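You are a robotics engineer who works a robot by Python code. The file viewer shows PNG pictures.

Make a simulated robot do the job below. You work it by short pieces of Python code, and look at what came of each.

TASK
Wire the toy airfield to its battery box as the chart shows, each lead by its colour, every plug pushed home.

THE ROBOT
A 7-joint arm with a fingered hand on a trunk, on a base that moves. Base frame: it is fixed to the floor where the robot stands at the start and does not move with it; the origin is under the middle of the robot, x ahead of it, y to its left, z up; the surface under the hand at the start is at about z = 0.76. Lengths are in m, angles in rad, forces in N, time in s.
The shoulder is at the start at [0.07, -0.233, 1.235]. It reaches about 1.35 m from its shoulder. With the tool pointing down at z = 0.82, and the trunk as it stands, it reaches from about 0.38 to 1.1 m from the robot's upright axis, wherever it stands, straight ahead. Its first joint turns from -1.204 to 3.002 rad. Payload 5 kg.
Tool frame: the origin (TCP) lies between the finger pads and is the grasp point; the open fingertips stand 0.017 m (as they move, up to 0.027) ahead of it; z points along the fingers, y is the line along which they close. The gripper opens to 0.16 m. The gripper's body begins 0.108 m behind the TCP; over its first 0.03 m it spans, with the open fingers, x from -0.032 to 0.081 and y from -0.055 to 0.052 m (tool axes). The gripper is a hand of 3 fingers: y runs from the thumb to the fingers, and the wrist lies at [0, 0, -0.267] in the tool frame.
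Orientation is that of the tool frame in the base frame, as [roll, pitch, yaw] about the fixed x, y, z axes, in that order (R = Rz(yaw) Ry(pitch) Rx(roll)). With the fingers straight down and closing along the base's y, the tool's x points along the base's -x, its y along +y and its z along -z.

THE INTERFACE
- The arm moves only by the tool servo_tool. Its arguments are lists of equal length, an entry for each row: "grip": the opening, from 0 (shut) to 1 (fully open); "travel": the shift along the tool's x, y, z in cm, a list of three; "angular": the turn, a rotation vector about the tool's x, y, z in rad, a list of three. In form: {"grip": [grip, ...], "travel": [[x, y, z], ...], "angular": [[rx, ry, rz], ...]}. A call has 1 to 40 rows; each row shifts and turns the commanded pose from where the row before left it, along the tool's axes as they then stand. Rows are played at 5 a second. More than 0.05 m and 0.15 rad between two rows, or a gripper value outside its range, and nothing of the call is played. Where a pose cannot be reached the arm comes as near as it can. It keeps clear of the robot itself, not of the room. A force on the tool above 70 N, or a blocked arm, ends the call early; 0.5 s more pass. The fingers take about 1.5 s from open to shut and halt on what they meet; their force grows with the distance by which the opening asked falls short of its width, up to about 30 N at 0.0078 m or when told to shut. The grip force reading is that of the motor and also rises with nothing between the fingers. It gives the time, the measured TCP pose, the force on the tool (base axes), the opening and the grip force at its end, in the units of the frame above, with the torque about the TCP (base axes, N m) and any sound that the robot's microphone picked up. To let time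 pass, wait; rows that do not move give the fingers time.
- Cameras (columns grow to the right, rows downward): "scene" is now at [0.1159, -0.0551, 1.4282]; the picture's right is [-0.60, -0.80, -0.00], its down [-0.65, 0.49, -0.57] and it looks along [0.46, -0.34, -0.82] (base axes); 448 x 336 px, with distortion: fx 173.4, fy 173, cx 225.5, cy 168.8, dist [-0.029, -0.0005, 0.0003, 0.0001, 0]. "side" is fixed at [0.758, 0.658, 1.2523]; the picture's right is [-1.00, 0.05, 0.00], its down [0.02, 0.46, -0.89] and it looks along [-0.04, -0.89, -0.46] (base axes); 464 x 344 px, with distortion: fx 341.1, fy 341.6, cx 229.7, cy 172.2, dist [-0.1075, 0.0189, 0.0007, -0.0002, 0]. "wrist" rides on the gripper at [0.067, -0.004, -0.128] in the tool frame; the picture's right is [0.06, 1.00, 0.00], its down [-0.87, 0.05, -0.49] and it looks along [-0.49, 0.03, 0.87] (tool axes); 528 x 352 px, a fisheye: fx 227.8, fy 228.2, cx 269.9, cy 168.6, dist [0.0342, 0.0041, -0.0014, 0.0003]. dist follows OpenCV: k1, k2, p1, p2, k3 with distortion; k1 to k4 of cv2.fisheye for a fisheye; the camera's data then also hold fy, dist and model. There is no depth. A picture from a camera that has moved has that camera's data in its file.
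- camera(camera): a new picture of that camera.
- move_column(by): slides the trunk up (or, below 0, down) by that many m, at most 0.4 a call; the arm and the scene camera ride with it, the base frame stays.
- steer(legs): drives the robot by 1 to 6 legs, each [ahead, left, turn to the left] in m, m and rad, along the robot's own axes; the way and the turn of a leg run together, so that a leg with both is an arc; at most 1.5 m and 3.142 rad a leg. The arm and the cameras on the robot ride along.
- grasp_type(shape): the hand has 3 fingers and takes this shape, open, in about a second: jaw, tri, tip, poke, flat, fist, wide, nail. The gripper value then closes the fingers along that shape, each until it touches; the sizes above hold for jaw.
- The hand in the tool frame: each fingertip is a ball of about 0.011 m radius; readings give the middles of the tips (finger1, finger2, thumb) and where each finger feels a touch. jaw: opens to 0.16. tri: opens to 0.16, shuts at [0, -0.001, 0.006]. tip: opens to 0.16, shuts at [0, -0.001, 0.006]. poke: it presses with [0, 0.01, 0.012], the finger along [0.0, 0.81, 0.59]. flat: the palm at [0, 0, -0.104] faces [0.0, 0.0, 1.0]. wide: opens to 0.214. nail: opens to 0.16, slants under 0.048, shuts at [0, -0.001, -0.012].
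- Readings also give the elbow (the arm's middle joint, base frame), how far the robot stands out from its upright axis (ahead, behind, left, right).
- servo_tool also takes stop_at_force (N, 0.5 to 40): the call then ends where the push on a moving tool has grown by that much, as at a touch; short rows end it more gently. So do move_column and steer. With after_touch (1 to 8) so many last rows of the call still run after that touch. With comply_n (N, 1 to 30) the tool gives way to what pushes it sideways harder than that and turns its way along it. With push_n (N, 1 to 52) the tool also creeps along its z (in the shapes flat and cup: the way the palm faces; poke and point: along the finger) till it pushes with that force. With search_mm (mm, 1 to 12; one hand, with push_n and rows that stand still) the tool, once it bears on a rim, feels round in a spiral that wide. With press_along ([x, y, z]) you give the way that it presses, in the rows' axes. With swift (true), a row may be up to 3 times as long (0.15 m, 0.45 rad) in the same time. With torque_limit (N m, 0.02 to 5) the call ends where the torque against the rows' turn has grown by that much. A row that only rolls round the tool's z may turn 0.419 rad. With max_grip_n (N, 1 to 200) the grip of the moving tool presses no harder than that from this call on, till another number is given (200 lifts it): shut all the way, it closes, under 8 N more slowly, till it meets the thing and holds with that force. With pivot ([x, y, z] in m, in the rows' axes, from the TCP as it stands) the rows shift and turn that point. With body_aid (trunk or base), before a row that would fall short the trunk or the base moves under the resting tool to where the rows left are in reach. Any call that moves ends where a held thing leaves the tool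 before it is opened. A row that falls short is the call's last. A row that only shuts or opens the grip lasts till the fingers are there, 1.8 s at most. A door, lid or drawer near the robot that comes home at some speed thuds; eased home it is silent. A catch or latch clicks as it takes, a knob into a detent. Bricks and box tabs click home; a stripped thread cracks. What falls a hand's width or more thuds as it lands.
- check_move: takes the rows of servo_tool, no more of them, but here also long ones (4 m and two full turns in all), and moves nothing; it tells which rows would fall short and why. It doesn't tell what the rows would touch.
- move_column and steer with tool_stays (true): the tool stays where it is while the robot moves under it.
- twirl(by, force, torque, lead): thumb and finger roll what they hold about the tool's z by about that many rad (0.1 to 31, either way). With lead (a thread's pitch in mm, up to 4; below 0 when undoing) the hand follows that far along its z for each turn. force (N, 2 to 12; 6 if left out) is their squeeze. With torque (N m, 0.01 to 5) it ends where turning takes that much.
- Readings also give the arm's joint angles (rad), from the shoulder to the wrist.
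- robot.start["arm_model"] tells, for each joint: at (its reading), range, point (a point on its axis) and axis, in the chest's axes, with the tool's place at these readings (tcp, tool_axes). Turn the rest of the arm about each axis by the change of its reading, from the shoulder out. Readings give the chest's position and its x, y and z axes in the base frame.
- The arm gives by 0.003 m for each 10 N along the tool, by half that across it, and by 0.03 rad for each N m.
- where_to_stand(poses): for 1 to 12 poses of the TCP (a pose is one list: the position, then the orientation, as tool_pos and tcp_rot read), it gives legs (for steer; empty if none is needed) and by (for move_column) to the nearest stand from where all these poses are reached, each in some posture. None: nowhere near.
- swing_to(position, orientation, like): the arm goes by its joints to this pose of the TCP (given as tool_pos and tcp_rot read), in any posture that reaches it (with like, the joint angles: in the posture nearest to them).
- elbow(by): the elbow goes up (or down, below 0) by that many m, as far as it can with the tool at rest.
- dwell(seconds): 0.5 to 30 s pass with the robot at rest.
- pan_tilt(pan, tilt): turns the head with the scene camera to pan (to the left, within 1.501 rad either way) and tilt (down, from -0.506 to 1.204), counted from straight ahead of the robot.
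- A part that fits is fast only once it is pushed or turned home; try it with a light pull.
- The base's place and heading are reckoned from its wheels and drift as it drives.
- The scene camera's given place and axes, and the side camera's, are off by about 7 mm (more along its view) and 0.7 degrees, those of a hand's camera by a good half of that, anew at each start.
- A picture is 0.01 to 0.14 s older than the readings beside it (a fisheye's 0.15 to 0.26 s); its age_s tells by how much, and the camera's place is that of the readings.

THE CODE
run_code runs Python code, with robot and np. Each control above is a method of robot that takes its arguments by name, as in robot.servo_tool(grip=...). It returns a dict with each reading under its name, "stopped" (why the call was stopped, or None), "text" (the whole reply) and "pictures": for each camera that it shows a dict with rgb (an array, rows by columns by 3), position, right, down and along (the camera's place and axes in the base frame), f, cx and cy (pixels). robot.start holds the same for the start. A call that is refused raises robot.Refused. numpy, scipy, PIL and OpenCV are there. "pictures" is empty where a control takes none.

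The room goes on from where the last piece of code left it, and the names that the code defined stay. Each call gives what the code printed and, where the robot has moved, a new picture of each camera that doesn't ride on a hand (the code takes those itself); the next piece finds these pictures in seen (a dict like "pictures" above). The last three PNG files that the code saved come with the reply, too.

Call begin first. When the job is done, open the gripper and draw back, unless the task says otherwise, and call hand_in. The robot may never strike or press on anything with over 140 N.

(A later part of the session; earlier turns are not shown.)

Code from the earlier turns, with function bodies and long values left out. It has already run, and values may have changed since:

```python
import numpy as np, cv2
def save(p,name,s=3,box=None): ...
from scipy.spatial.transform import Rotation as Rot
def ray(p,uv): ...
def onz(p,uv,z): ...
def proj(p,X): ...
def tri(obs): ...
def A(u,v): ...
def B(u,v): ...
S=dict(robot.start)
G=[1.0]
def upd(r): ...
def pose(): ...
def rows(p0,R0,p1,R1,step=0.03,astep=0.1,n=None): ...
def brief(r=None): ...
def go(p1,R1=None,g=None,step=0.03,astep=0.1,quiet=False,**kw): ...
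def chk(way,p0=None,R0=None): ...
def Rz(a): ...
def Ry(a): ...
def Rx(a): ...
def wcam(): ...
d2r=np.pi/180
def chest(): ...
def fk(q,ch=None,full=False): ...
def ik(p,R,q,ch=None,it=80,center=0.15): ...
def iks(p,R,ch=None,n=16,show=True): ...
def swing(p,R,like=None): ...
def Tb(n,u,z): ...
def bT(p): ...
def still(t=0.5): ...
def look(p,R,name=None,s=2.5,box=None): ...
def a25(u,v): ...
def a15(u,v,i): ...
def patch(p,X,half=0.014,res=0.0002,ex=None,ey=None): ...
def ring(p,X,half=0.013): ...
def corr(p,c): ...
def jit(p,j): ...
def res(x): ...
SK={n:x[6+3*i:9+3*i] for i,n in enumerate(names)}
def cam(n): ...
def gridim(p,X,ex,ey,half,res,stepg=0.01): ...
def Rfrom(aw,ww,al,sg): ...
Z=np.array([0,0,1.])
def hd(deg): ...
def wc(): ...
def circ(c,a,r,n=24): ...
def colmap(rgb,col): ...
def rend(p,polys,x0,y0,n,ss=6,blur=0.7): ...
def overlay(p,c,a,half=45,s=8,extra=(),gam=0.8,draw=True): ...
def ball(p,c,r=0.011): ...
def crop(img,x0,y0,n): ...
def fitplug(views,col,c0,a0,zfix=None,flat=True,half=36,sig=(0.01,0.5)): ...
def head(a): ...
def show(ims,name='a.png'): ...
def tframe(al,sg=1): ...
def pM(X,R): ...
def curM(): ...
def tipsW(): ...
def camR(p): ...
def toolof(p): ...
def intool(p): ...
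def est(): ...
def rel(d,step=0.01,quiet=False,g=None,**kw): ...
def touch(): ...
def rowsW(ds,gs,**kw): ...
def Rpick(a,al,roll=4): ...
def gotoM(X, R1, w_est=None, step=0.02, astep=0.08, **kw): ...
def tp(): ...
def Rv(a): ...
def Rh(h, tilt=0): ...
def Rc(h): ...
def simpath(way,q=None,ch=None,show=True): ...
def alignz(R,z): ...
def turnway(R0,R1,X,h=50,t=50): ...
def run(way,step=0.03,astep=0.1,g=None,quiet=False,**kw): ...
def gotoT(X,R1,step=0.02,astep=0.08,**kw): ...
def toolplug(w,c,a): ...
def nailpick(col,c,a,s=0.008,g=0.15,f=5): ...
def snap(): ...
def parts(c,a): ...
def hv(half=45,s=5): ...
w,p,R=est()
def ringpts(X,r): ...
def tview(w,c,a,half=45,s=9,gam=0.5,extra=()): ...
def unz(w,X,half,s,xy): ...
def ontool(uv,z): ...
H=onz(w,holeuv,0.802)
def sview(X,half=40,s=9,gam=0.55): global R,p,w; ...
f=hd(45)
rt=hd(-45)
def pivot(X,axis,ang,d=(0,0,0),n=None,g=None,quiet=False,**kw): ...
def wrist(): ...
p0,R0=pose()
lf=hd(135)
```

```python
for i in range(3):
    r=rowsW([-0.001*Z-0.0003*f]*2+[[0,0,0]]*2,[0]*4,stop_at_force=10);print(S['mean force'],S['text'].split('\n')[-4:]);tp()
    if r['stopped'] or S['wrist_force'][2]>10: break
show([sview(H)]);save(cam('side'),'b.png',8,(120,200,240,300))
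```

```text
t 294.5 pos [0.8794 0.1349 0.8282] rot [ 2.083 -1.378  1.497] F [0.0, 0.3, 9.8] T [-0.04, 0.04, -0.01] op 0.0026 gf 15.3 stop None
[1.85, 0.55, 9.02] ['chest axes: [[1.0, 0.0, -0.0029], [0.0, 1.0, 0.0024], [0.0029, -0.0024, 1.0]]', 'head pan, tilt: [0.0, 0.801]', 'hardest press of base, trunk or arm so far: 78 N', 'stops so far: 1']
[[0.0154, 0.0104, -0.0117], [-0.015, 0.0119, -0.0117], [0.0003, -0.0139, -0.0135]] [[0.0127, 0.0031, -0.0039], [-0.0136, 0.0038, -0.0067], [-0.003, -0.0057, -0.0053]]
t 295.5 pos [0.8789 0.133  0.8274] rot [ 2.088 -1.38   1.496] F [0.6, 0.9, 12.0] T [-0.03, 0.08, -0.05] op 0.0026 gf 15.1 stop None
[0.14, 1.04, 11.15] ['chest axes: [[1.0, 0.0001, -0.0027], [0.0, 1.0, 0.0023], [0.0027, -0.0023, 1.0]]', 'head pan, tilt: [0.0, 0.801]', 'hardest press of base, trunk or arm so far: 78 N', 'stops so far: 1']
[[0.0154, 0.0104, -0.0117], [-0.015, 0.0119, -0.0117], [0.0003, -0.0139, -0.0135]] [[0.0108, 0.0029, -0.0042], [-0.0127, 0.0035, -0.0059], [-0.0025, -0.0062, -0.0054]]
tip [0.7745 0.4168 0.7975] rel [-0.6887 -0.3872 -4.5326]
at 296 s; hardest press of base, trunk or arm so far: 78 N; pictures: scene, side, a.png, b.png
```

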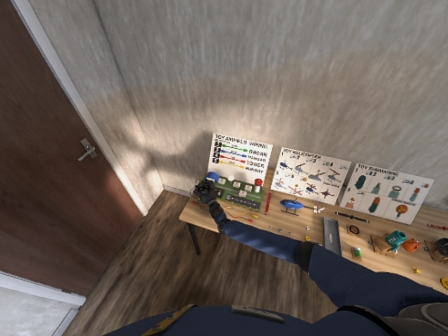

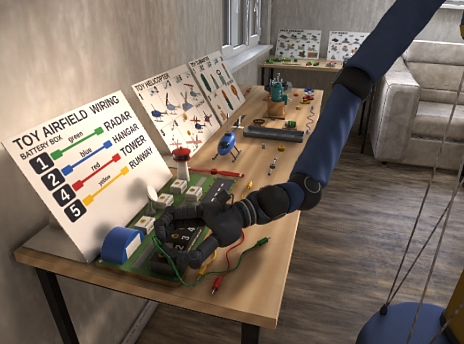

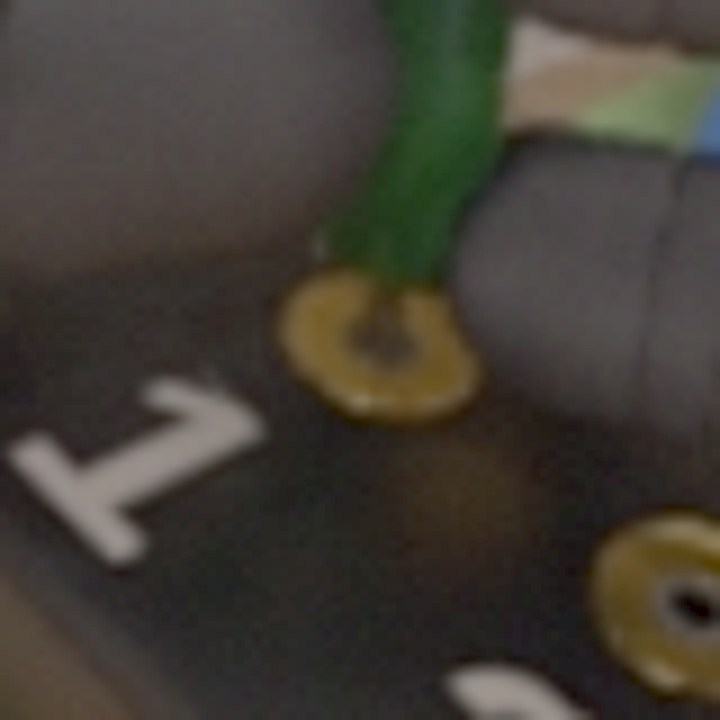

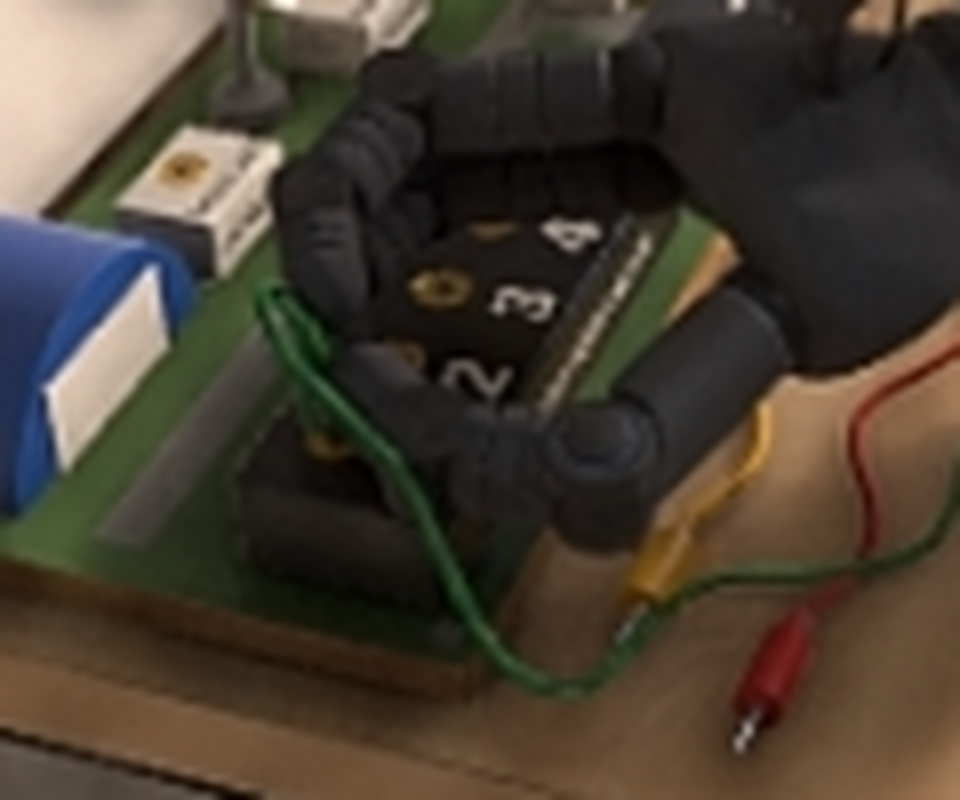

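```python
def findring(w,X,half=0.013):
    Xr,s,im,c=ring(w,np.array(X),half);return Xr,s
X2,s=findring(w,SK['s2']);X3,s3=findring(w,SK['s3']);print(bT(X2-SK['s2'])*1000,s,bT(X3-SK['s3'])*1000,s3)
pw,Rw=toolof(w)
Hh=SK['s1']+(X2-SK['s2']);print('hole in tool',Rw.T@(Hh-pw),'up in tool',Rw.T@Z)
top=pw+Rw@np.array([0.012,0.0005,-0.003]);d=top-Hh;print('lean fwd,right',np.degrees(np.arctan2(d@f,d[2])),np.degrees(np.arctan2(d@rt,d[2])),np.linalg.norm(d))
show([overlay(w,Hh+0.018*Z,-Z,half=50,s=8,gam=0.45,draw=dd) for dd in (False,True)])
```

```text
[1.4 0.8 0. ] 0.8140327 [1.6 0.4 0. ] 0.8764083
hole in tool [-0.0278 -0.0012 -0.0046] up in tool [ 0.9821  0.164  -0.0927]
lean fwd,right 7.664354205902531 -7.107955513151598 0.039897728196472
at 296 s; hardest press of base, trunk or arm so far: 78 N; pictures: a.png
```

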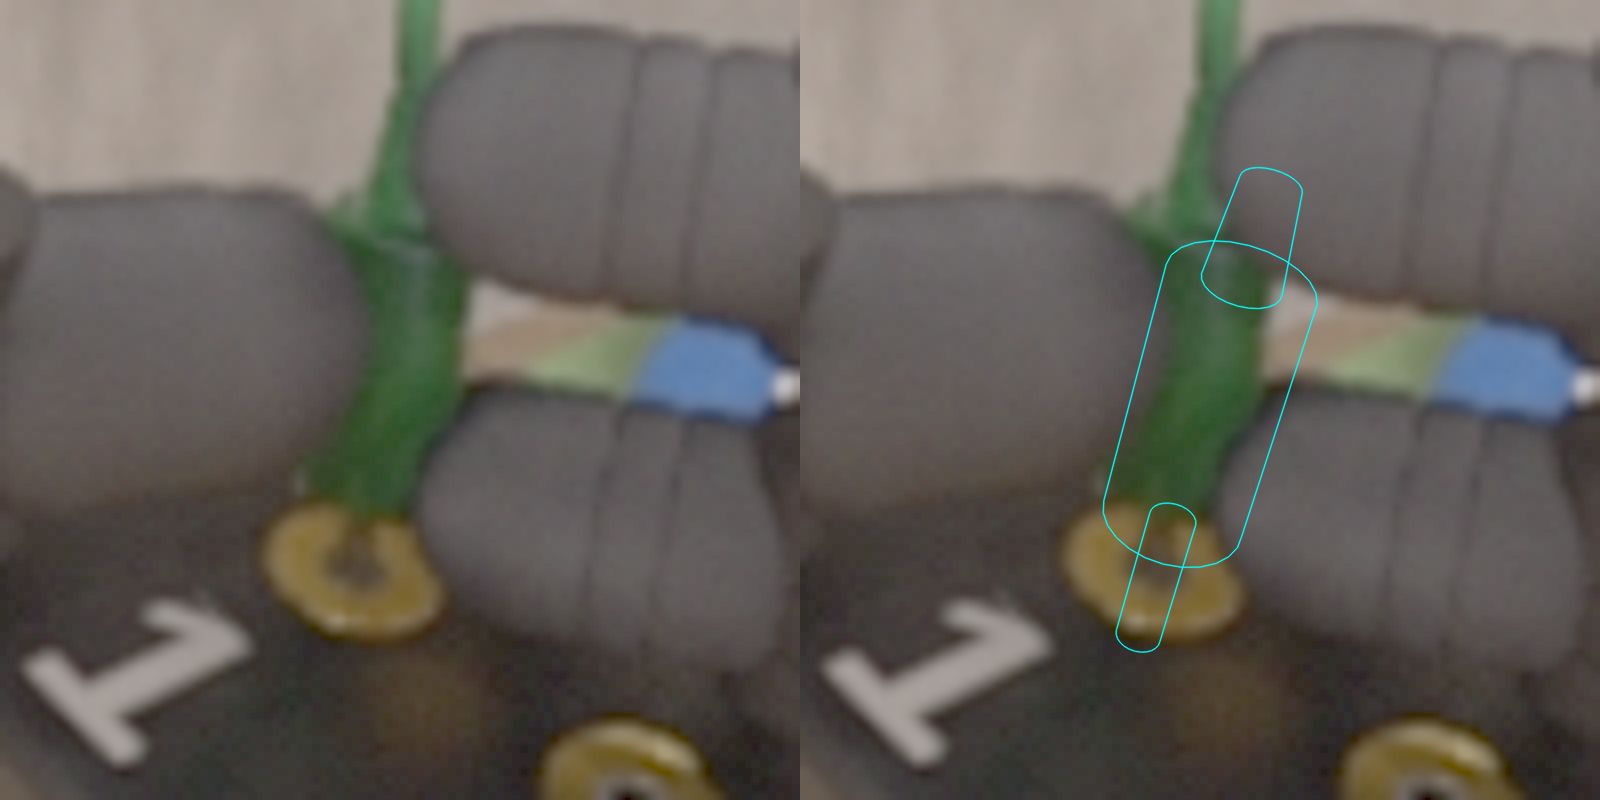

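```python
ax=f if (np.cross(f,Z)@rt)>0 else -f
pivot(Hh-0.002*Z,ax,6*d2r,d=0.0015*Z-0.002*f,n=5);tp()
rowsW([[0,0,0]]*3,[0]*3);print(S['mean force'],bT(wrist()))
w,p,R=est();Hh=SK['s1']+(findring(w,SK['s2'])[0]-SK['s2'])
show([overlay(w,Hh+0.018*Z,-Z,half=50,s=8,gam=0.45,draw=dd) for dd in (False,True)])
```

```text
t 296.8 pos [0.8767 0.1284 0.8277] rot [ 2.507 -1.457  1.08 ] F [1.3, 2.7, 2.9] T [0.11, -0.04, -0.01] op 0.0022 gf 15.1 stop None
[[0.0149, 0.0091, -0.0128], [-0.0144, 0.0114, -0.011], [-0.0006, -0.0148, -0.0132]] [[0.0118, 0.0018, -0.0058], [-0.0112, 0.0046, -0.0038], [-0.0043, -0.0071, -0.0042]]
t 297.4 pos [0.8767 0.1284 0.8278] rot [ 2.517 -1.462  1.068] F [1.8, 3.2, 3.0] T [0.04, -0.06, 0.0] op 0.0022 gf 15.1 stop None
[1.85, 2.7, 2.43] [0.5927 0.2316 0.8513]
at 297 s; hardest press of base, trunk or arm so far: 78 N; pictures: scene, side, a.png
```

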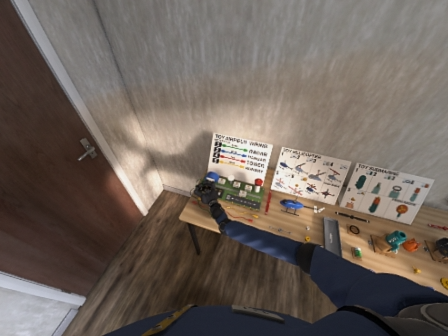

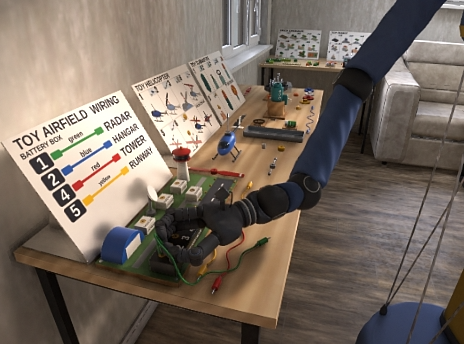

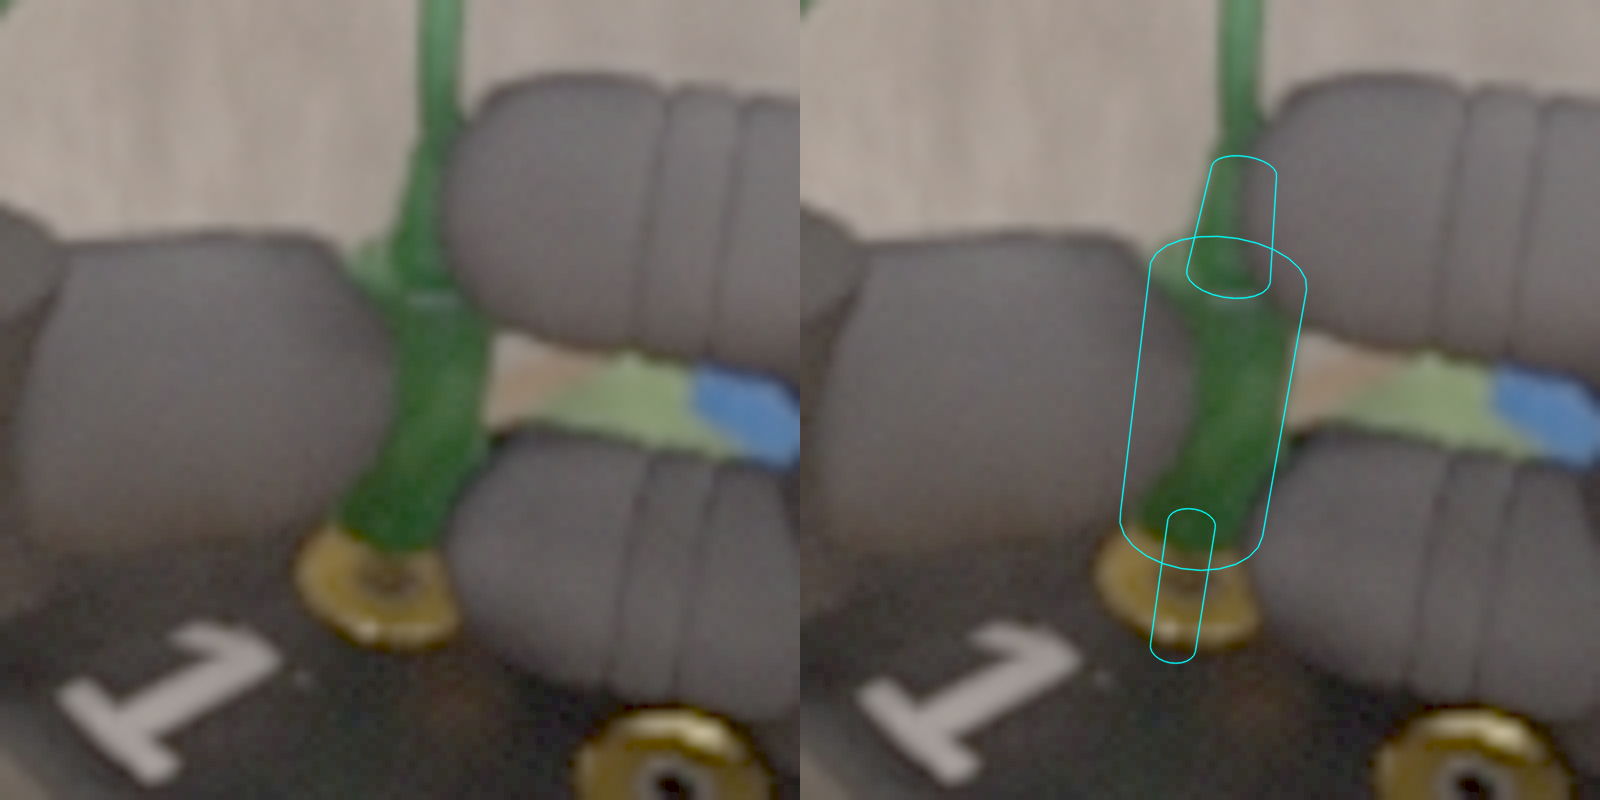

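```python
rowsW([-0.001*Z+0.0002*hd(70)]*3+[[0,0,0]]*2,[0]*5,stop_at_force=6);tp()
w,p,R=est();i1=overlay(w,Hh+0.018*Z,-Z,half=50,s=7,gam=0.45,draw=False)
rowsW([[0,0,0]]*2+[0.0005*Z]*4+[[0,0,0]]*2,[0.03,0.06,0.09,0.12,0.15,0.18,0.18,0.18]);tp();still()
w,p,R=est();i2=overlay(w,Hh+0.018*Z,-Z,half=50,s=7,gam=0.45,draw=False)
show([i1,i2]);save(cam('side'),'b.png',8,(120,200,240,300))
```

```text
t 298.6 pos [0.8769 0.1287 0.8274] rot [ 2.535 -1.465  1.055] F [0.0, 0.3, 1.5] T [0.05, -0.03, -0.01] op 0.0023 gf 14.9 stop stopped in row 4: the force on the tool changed by as much as was asked; the commanded pose now lies on the row's line, as far along as the tool got
[[0.0149, 0.0091, -0.0128], [-0.0144, 0.0114, -0.011], [-0.0006, -0.0148, -0.0132]] [[0.0111, 0.0022, -0.0048], [-0.0122, 0.0043, -0.0039], [-0.0019, -0.0069, -0.0048]]
t 301.4 pos [0.8783 0.1302 0.8271] rot [ 2.532 -1.463  1.055] F [0.0, 0.0, -1.0] T [-0.02, 0.01, 0.01] op 0.0271 gf 0.2 stop None
[[0.0146, 0.0249, -0.0111], [-0.0148, 0.025, -0.0112], [0.0002, -0.0253, -0.0125]] no touch
at 303 s; hardest press of base, trunk or arm so far: 78 N; pictures: scene, side, a.png, b.png
```

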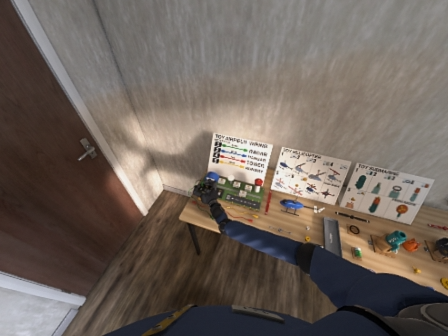

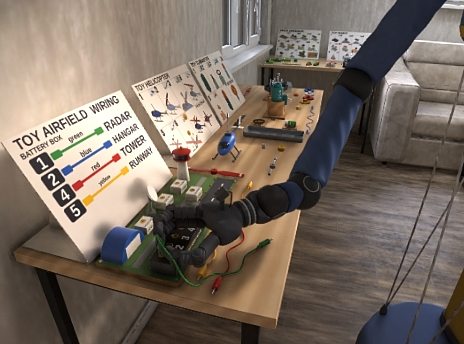

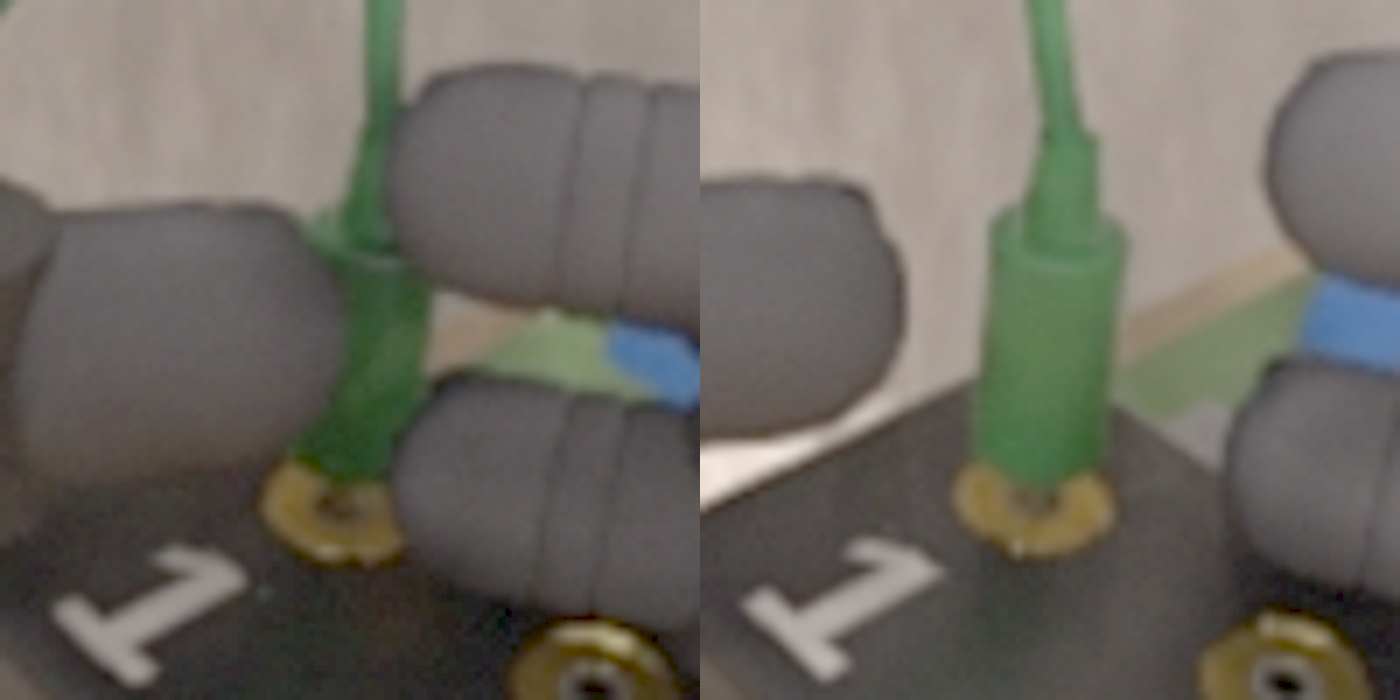

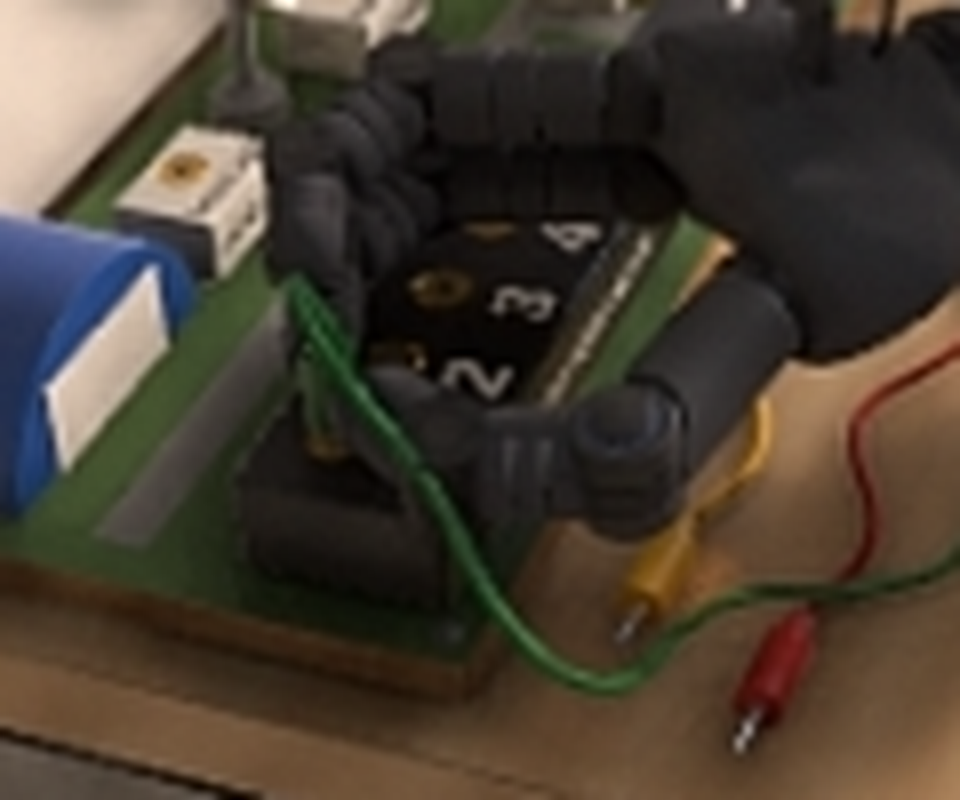

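```python
p0,R0=pose()
go(p0-0.04*f+0.02*Z,step=0.01,quiet=True)
Xg=Tb(.72,.38,.93)
way=[(Tb(.72,.37,.92),pose()[1])]+turnway(pose()[1],Rc(-60),Xg)
chk(way+[(SK['s1']+0.03*Z,Rc(-60))])
run(way)
upd(robot.grasp_type(shape='tip'));rowsW([[0,0,0]],[0.4],max_grip_n=200)
go(SK['s1']+0.10*Z,Rc(-60));still()
w,p,R=est();save(w,'a.png',2.5);save(cam('side'),'b.png',5,(110,160,350,330))
```

```text
24 every row is in reach
fingertips at the last pose, as now bent (base frame): [[0.853, 0.108, 0.843], [0.848, 0.138, 0.843], [0.901, 0.132, 0.845]]
t 320.3 pos [0.8074 0.1108 0.9301] rot [ 3.14   0.    -1.394] F [0.9, -0.2, -0.4] T [0.04, -0.02, 0.03] op 0.027 gf 0.0 stop None
[1.548, 0.051, -2.066, 1.309, -1.08, 0.099, -0.459] [0.67 0.   1.49]
t 323.7 pos [0.8077 0.1104 0.9302] rot [-3.141 -0.001 -1.394] F [1.1, 0.2, -0.1] T [0.03, -0.02, 0.03] op 0.0636 gf 0.2 stop None
t 324.8 pos [0.8749 0.1274 0.9022] rot [ 3.136 -0.001 -1.394] F [0.3, 1.3, 0.2] T [-0.05, -0.01, 0.0] op 0.0637 gf 0.1 stop None
at 325 s; hardest press of base, trunk or arm so far: 78 N; pictures: scene, side, a.png, b.png
```

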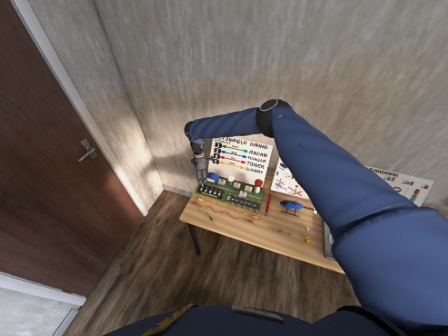

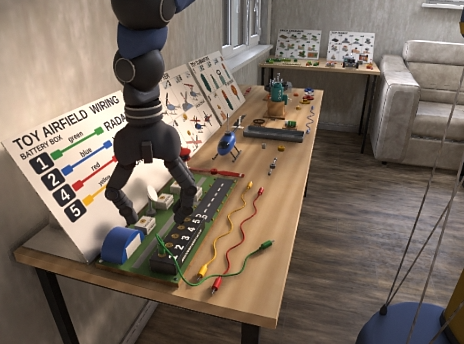

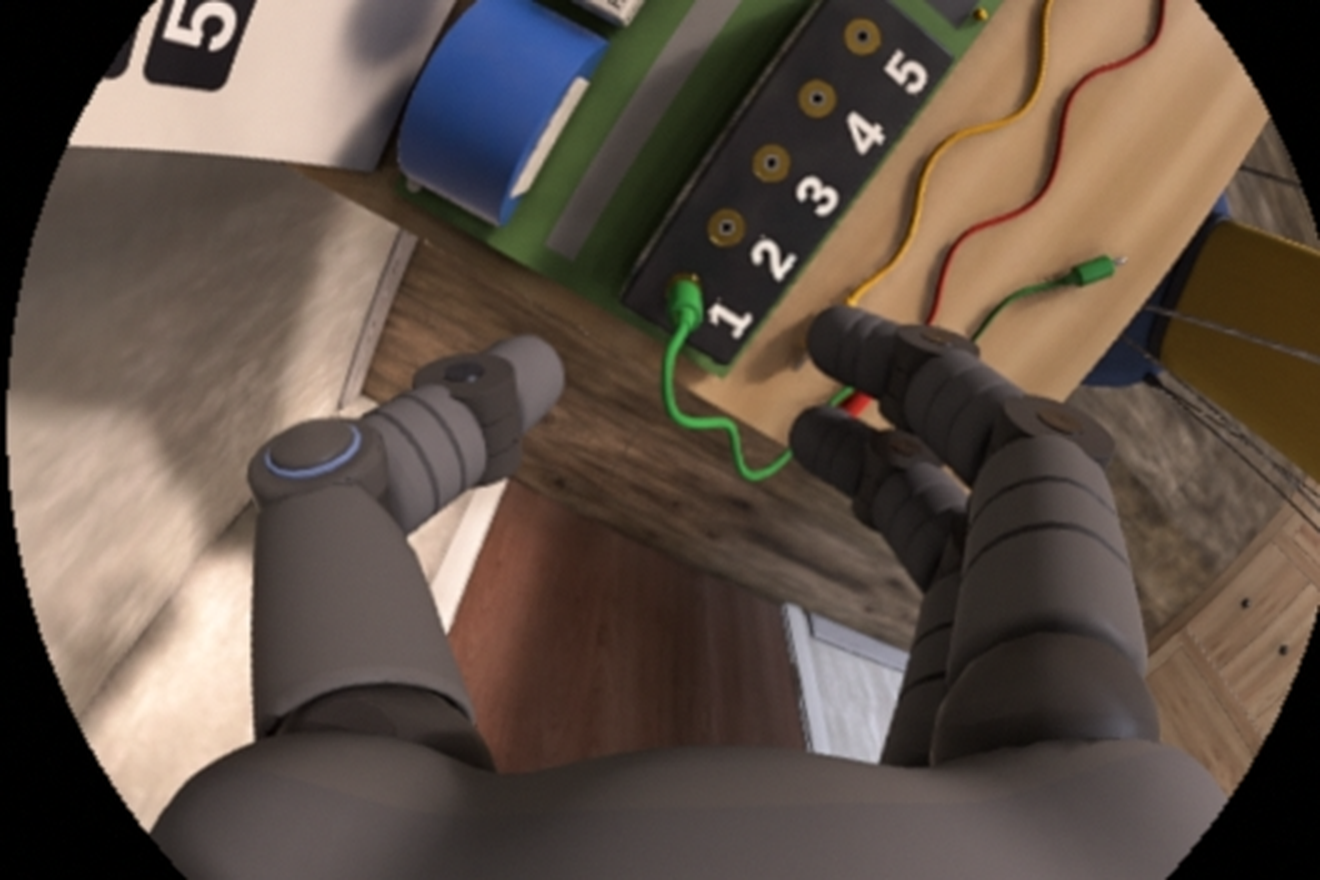

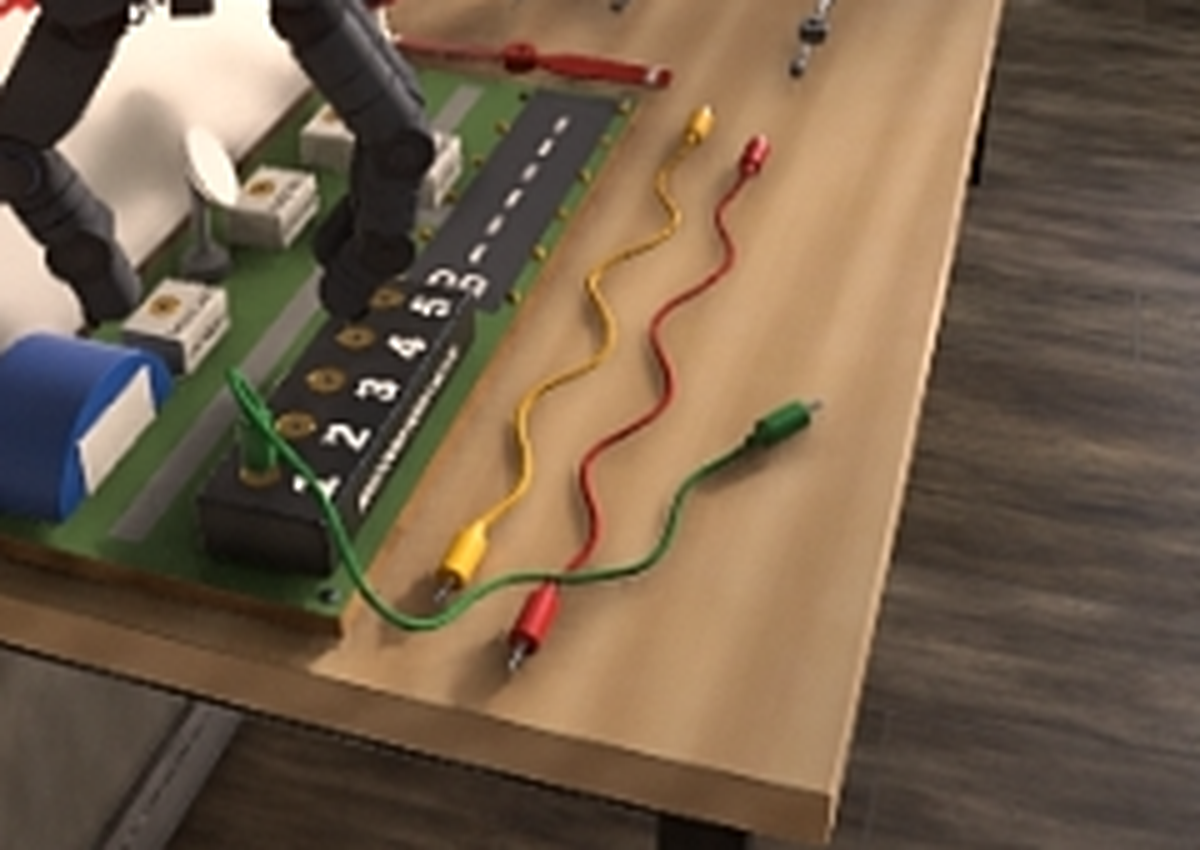

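```python
def locate(w,nm,using):
    ds=[]
    for n in using:
        X,s=findring(w,SK[n])
        if s>0.72: ds.append(X-SK[n])
    d=np.mean(ds,0);print('offset mm',np.round(bT(d)*1000,1),len(ds));return SK[nm]+d
R1=Rc(-70)
Hh=locate(w,'s1',['s2','s3','s4'])
gotoT(Hh+0.055*Z-0.004*R1[:,1],R1,g=0.25,step=0.015);still()
w,p,R=est();Hh=locate(w,'s1',['s2','s3']);i1=overlay(w,Hh+0.019*Z,-Z,half=50,s=7,gam=0.55)
gotoT(Hh+0.032*Z-0.004*R1[:,1],R1,g=0.2,step=0.008,stop_at_force=3);still();tp()
w,p,R=est();Hh=locate(w,'s1',['s2','s3']);i2=overlay(w,Hh+0.019*Z,-Z,half=50,s=7,gam=0.55);print(toolplug(w,Hh+0.019*Z,-Z))
show([i1,i2]);save(cam('side'),'b.png',8,(110,190,230,290))
```

```text
offset mm [-0.   1.1  0. ] 3
t 326.3 pos [0.8753 0.1319 0.8578] rot [ 3.14   0.001 -1.569] F [0.3, -0.3, -0.1] T [0.01, -0.04, -0.02] op 0.035 gf 0.1 stop None
offset mm [-0.8  1.   0. ] 2
t 328.1 pos [0.8739 0.1287 0.8342] rot [ 3.14   0.002 -1.577] F [-0.5, 0.5, -0.8] T [0.01, 0.0, 0.02] op 0.0328 gf 0.0 stop None
[[0.0144, 0.0263, 0.0065], [-0.0151, 0.0269, 0.0062], [0.0006, -0.028, 0.0046]] no touch
offset mm [-1.3  0.6  0. ] 2
(array([0.0001, 0.0038, 0.0136]), array([ 0.0029, -0.0023,  1.    ]))
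at 329 s; hardest press of base, trunk or arm so far: 78 N; pictures: scene, side, a.png, b.png
```

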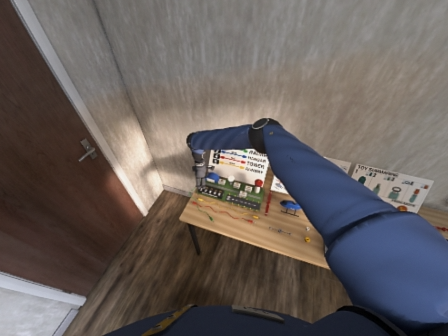

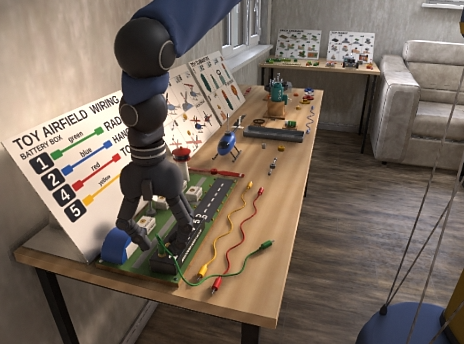

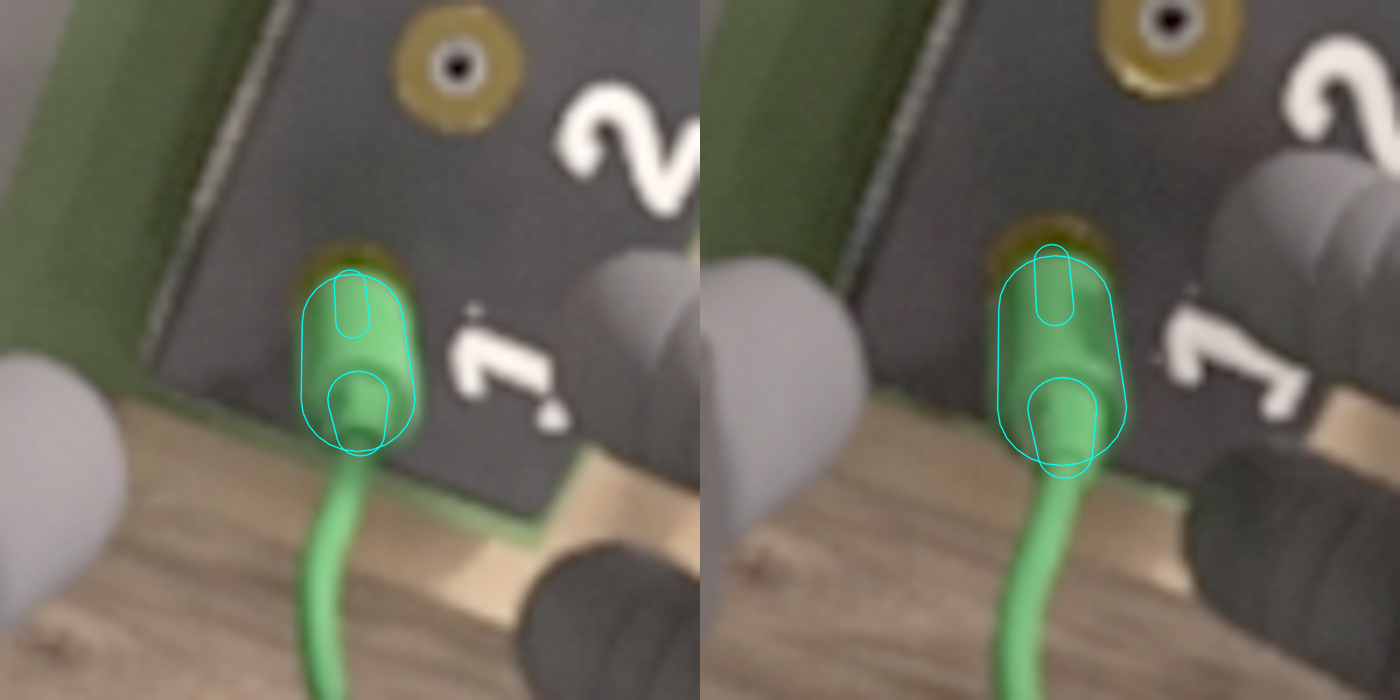

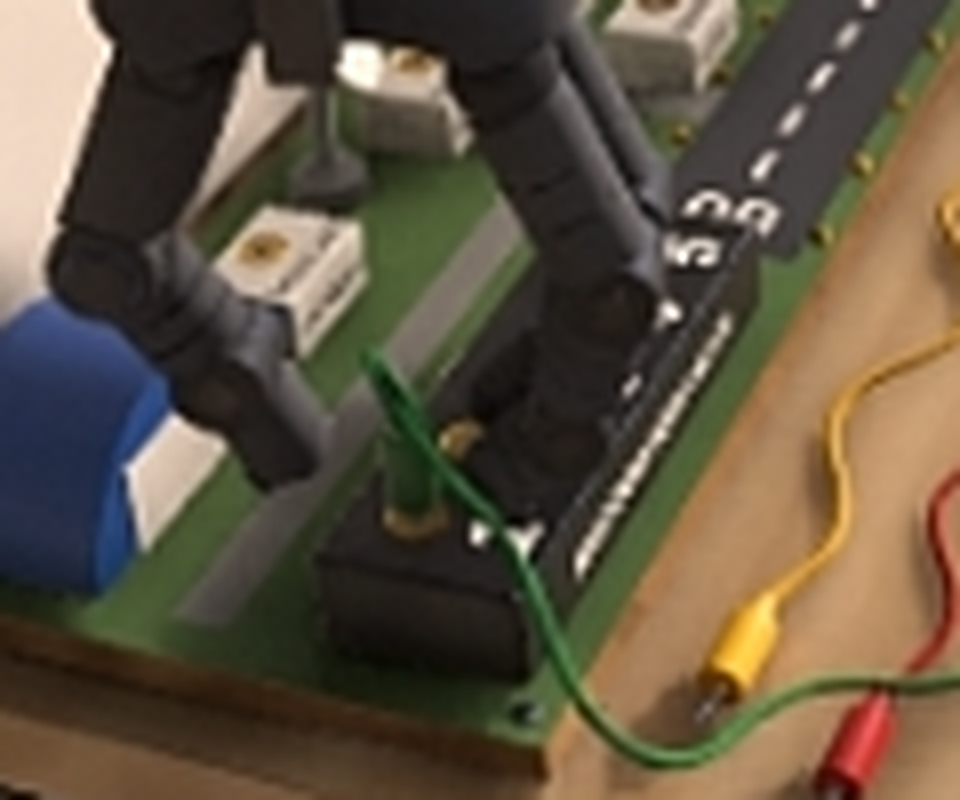

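```python
rel(0.0008*R1[:,0],quiet=True)
rowsW([[0,0,0]]*6,[0.15,0.1,0.07,0.05,0.05,0.05],max_grip_n=5);tp()
rowsW([[0,0,0]]*6,[0.0]*6,max_grip_n=5);tp();print(S['mean force'],R1.T@np.array(S['mean force']))
w,p,R=est();i2=overlay(w,Hh+0.019*Z,-Z,half=50,s=8,gam=0.55,draw=False)
show([i2]);save(cam('side'),'b.png',8,(110,190,230,290))
```

```text
t 332.9 pos [0.8749 0.1288 0.8342] rot [ 3.14   0.002 -1.577] F [0.5, -0.2, 1.0] T [-0.01, 0.01, 0.04] op 0.0087 gf 0.0 stop None
[[0.0144, 0.0145, 0.0062], [-0.0149, 0.0151, 0.0061], [-0.0002, -0.0164, 0.0054]] no touch
t 334.5 pos [0.8752 0.1288 0.8342] rot [ 3.14   0.002 -1.577] F [2.1, -0.7, -0.5] T [0.03, -0.01, -0.02] op 0.0003 gf 4.1 stop None
[[0.0153, 0.0082, 0.0057], [-0.0145, 0.0081, 0.0061], [-0.0002, -0.0109, 0.0048]] [[0.0057, 0.0065, 0.0057], [-0.0057, 0.0072, 0.0066], [0.0014, -0.0016, 0.006]]
[0.97, -0.13, 0.24] [ 0.13 -0.97 -0.24]
at 335 s; hardest press of base, trunk or arm so far: 78 N; pictures: scene, side, a.png, b.png
```

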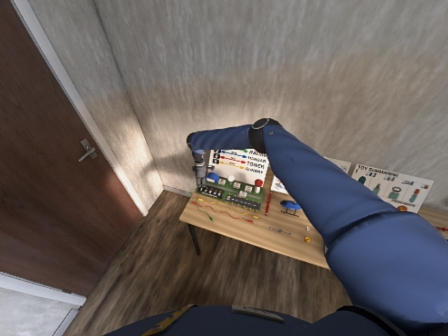

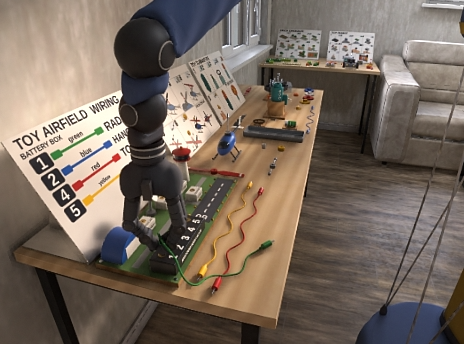

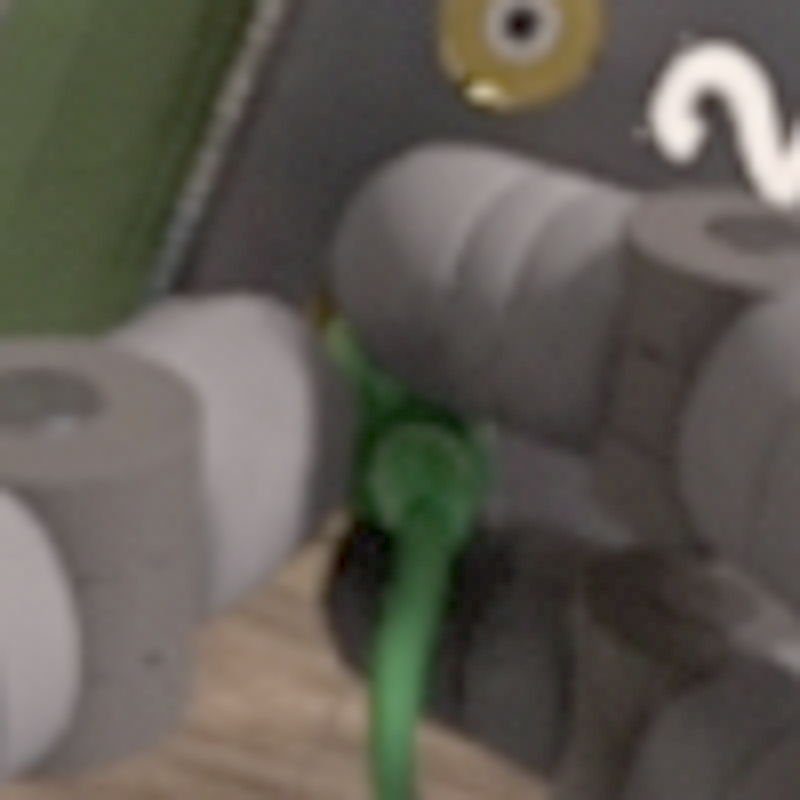

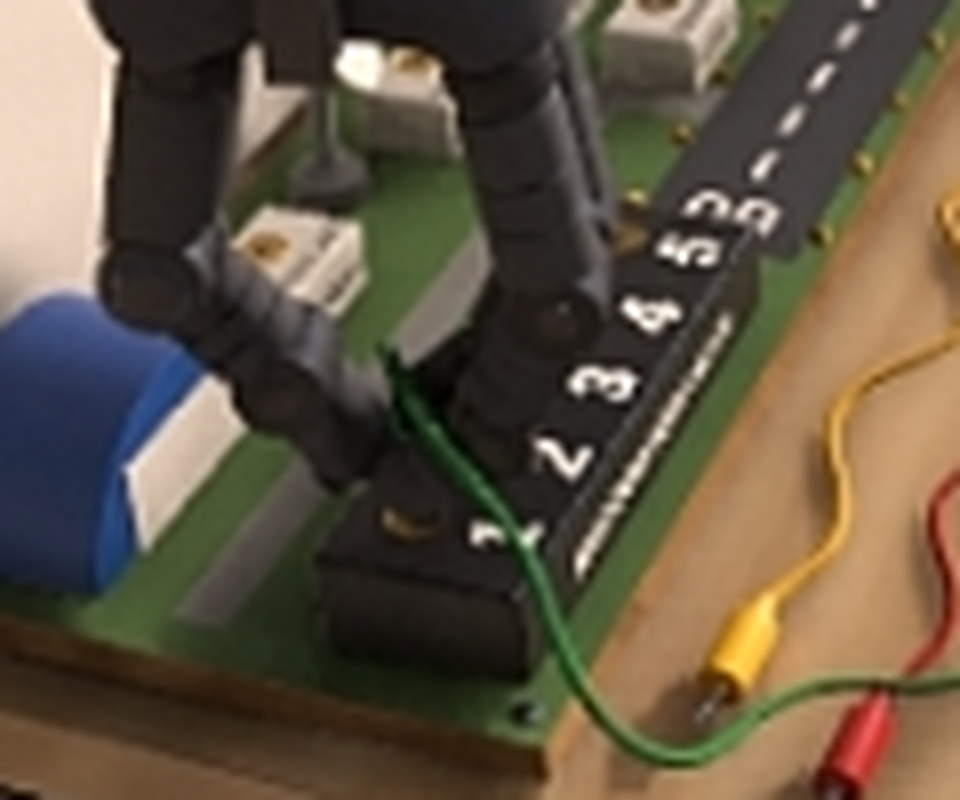

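```python
rel(-0.0004*R1[:,1],quiet=True);still()
w,p,R=est();wref=w;pw,Rw=toolof(w);Hh=locate(w,'s1',['s2','s3']);axisT=Rw.T@(Hh-pw);print('hole in tool',axisT,S['mean force'])
def hv2(w,half=36,s=10): return overlay(intool(w),np.array([0,0.004,0.01]),None,half=half,s=s,gam=0.55)
i1=hv2(w)
for i in range(4):
    rowsW([0.0015*Z]*2+[[0,0,0]]*2,[0]*4);print(S['mean force']);tp()
    if S['stopped']: break
rel(0.008*Z,step=0.004);still();tp()
w,p,R=est();i2=hv2(w)
show([i1,i2]);save(cam('side'),'b.png',8,(110,190,230,290))
```

```text
offset mm [0.  0.4 0. ] 2
hole in tool [-0.0005  0.0043  0.0328] [1.89, -0.4, -0.27]
t 336.5 pos [0.8769 0.1272 0.8363] rot [ 3.14   0.002 -1.577] F [0.2, -0.6, -3.8] T [-0.02, -0.03, 0.02] op 0.0003 gf 4.9 stop None
[0.85, 0.07, -3.41]
[[0.0147, 0.007, 0.006], [-0.0148, 0.0068, 0.0051], [0.0006, -0.0098, 0.0055]] [[0.0052, 0.0068, 0.0063], [-0.0054, 0.0072, 0.0052], [0.0002, -0.0003, 0.0053]]
t 337.4 pos [0.876  0.1285 0.8387] rot [ 3.14   0.002 -1.577] F [1.0, -0.5, -2.1] T [0.03, -0.06, -0.01] op 0.0003 gf 5.4 stop None
[0.74, -0.53, -3.33]
[[0.0143, 0.006, 0.0063], [-0.0148, 0.0068, 0.0051], [0.0006, -0.0083, 0.0037]] [[0.0075, 0.0062, 0.0064], [-0.0066, 0.0063, 0.0064], [0.0003, 0.0008, 0.0063]]
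t 338.6 pos [0.8763 0.1276 0.8431] rot [ 3.14   0.002 -1.577] F [0.2, -0.2, 1.8] T [-0.02, 0.01, 0.01] op 0.0003 gf 3.2 stop None
[0.48, -0.23, 1.1]
[[0.0153, 0.005, 0.0055], [-0.0155, 0.0047, 0.0059], [0.0, -0.0081, 0.0045]] [[0.0071, 0.0024, 0.0082], None, None]
t 339.8 pos [0.876  0.1277 0.8455] rot [ 3.14   0.002 -1.577] F [0.2, 0.3, 0.0] T [-0.01, 0.02, 0.02] op 0.0003 gf 4.7 stop None
[0.3, -0.14, 0.36]
[[0.0151, 0.0059, 0.0062], [-0.0142, 0.0059, 0.0066], [0.0, -0.0081, 0.0045]] no touch
t 341.0 pos [0.8758 0.1266 0.8548] rot [ 3.14   0.002 -1.577] F [0.0, -0.3, 0.5] T [0.02, 0.0, -0.01] op 0.0003 gf 3.0 stop None
[[0.0149, 0.0051, 0.0061], [-0.015, 0.0039, 0.0058], [0.0004, -0.0066, 0.0041]] no touch
at 342 s; hardest press of base, trunk or arm so far: 78 N; pictures: scene, side, a.png, b.png
```

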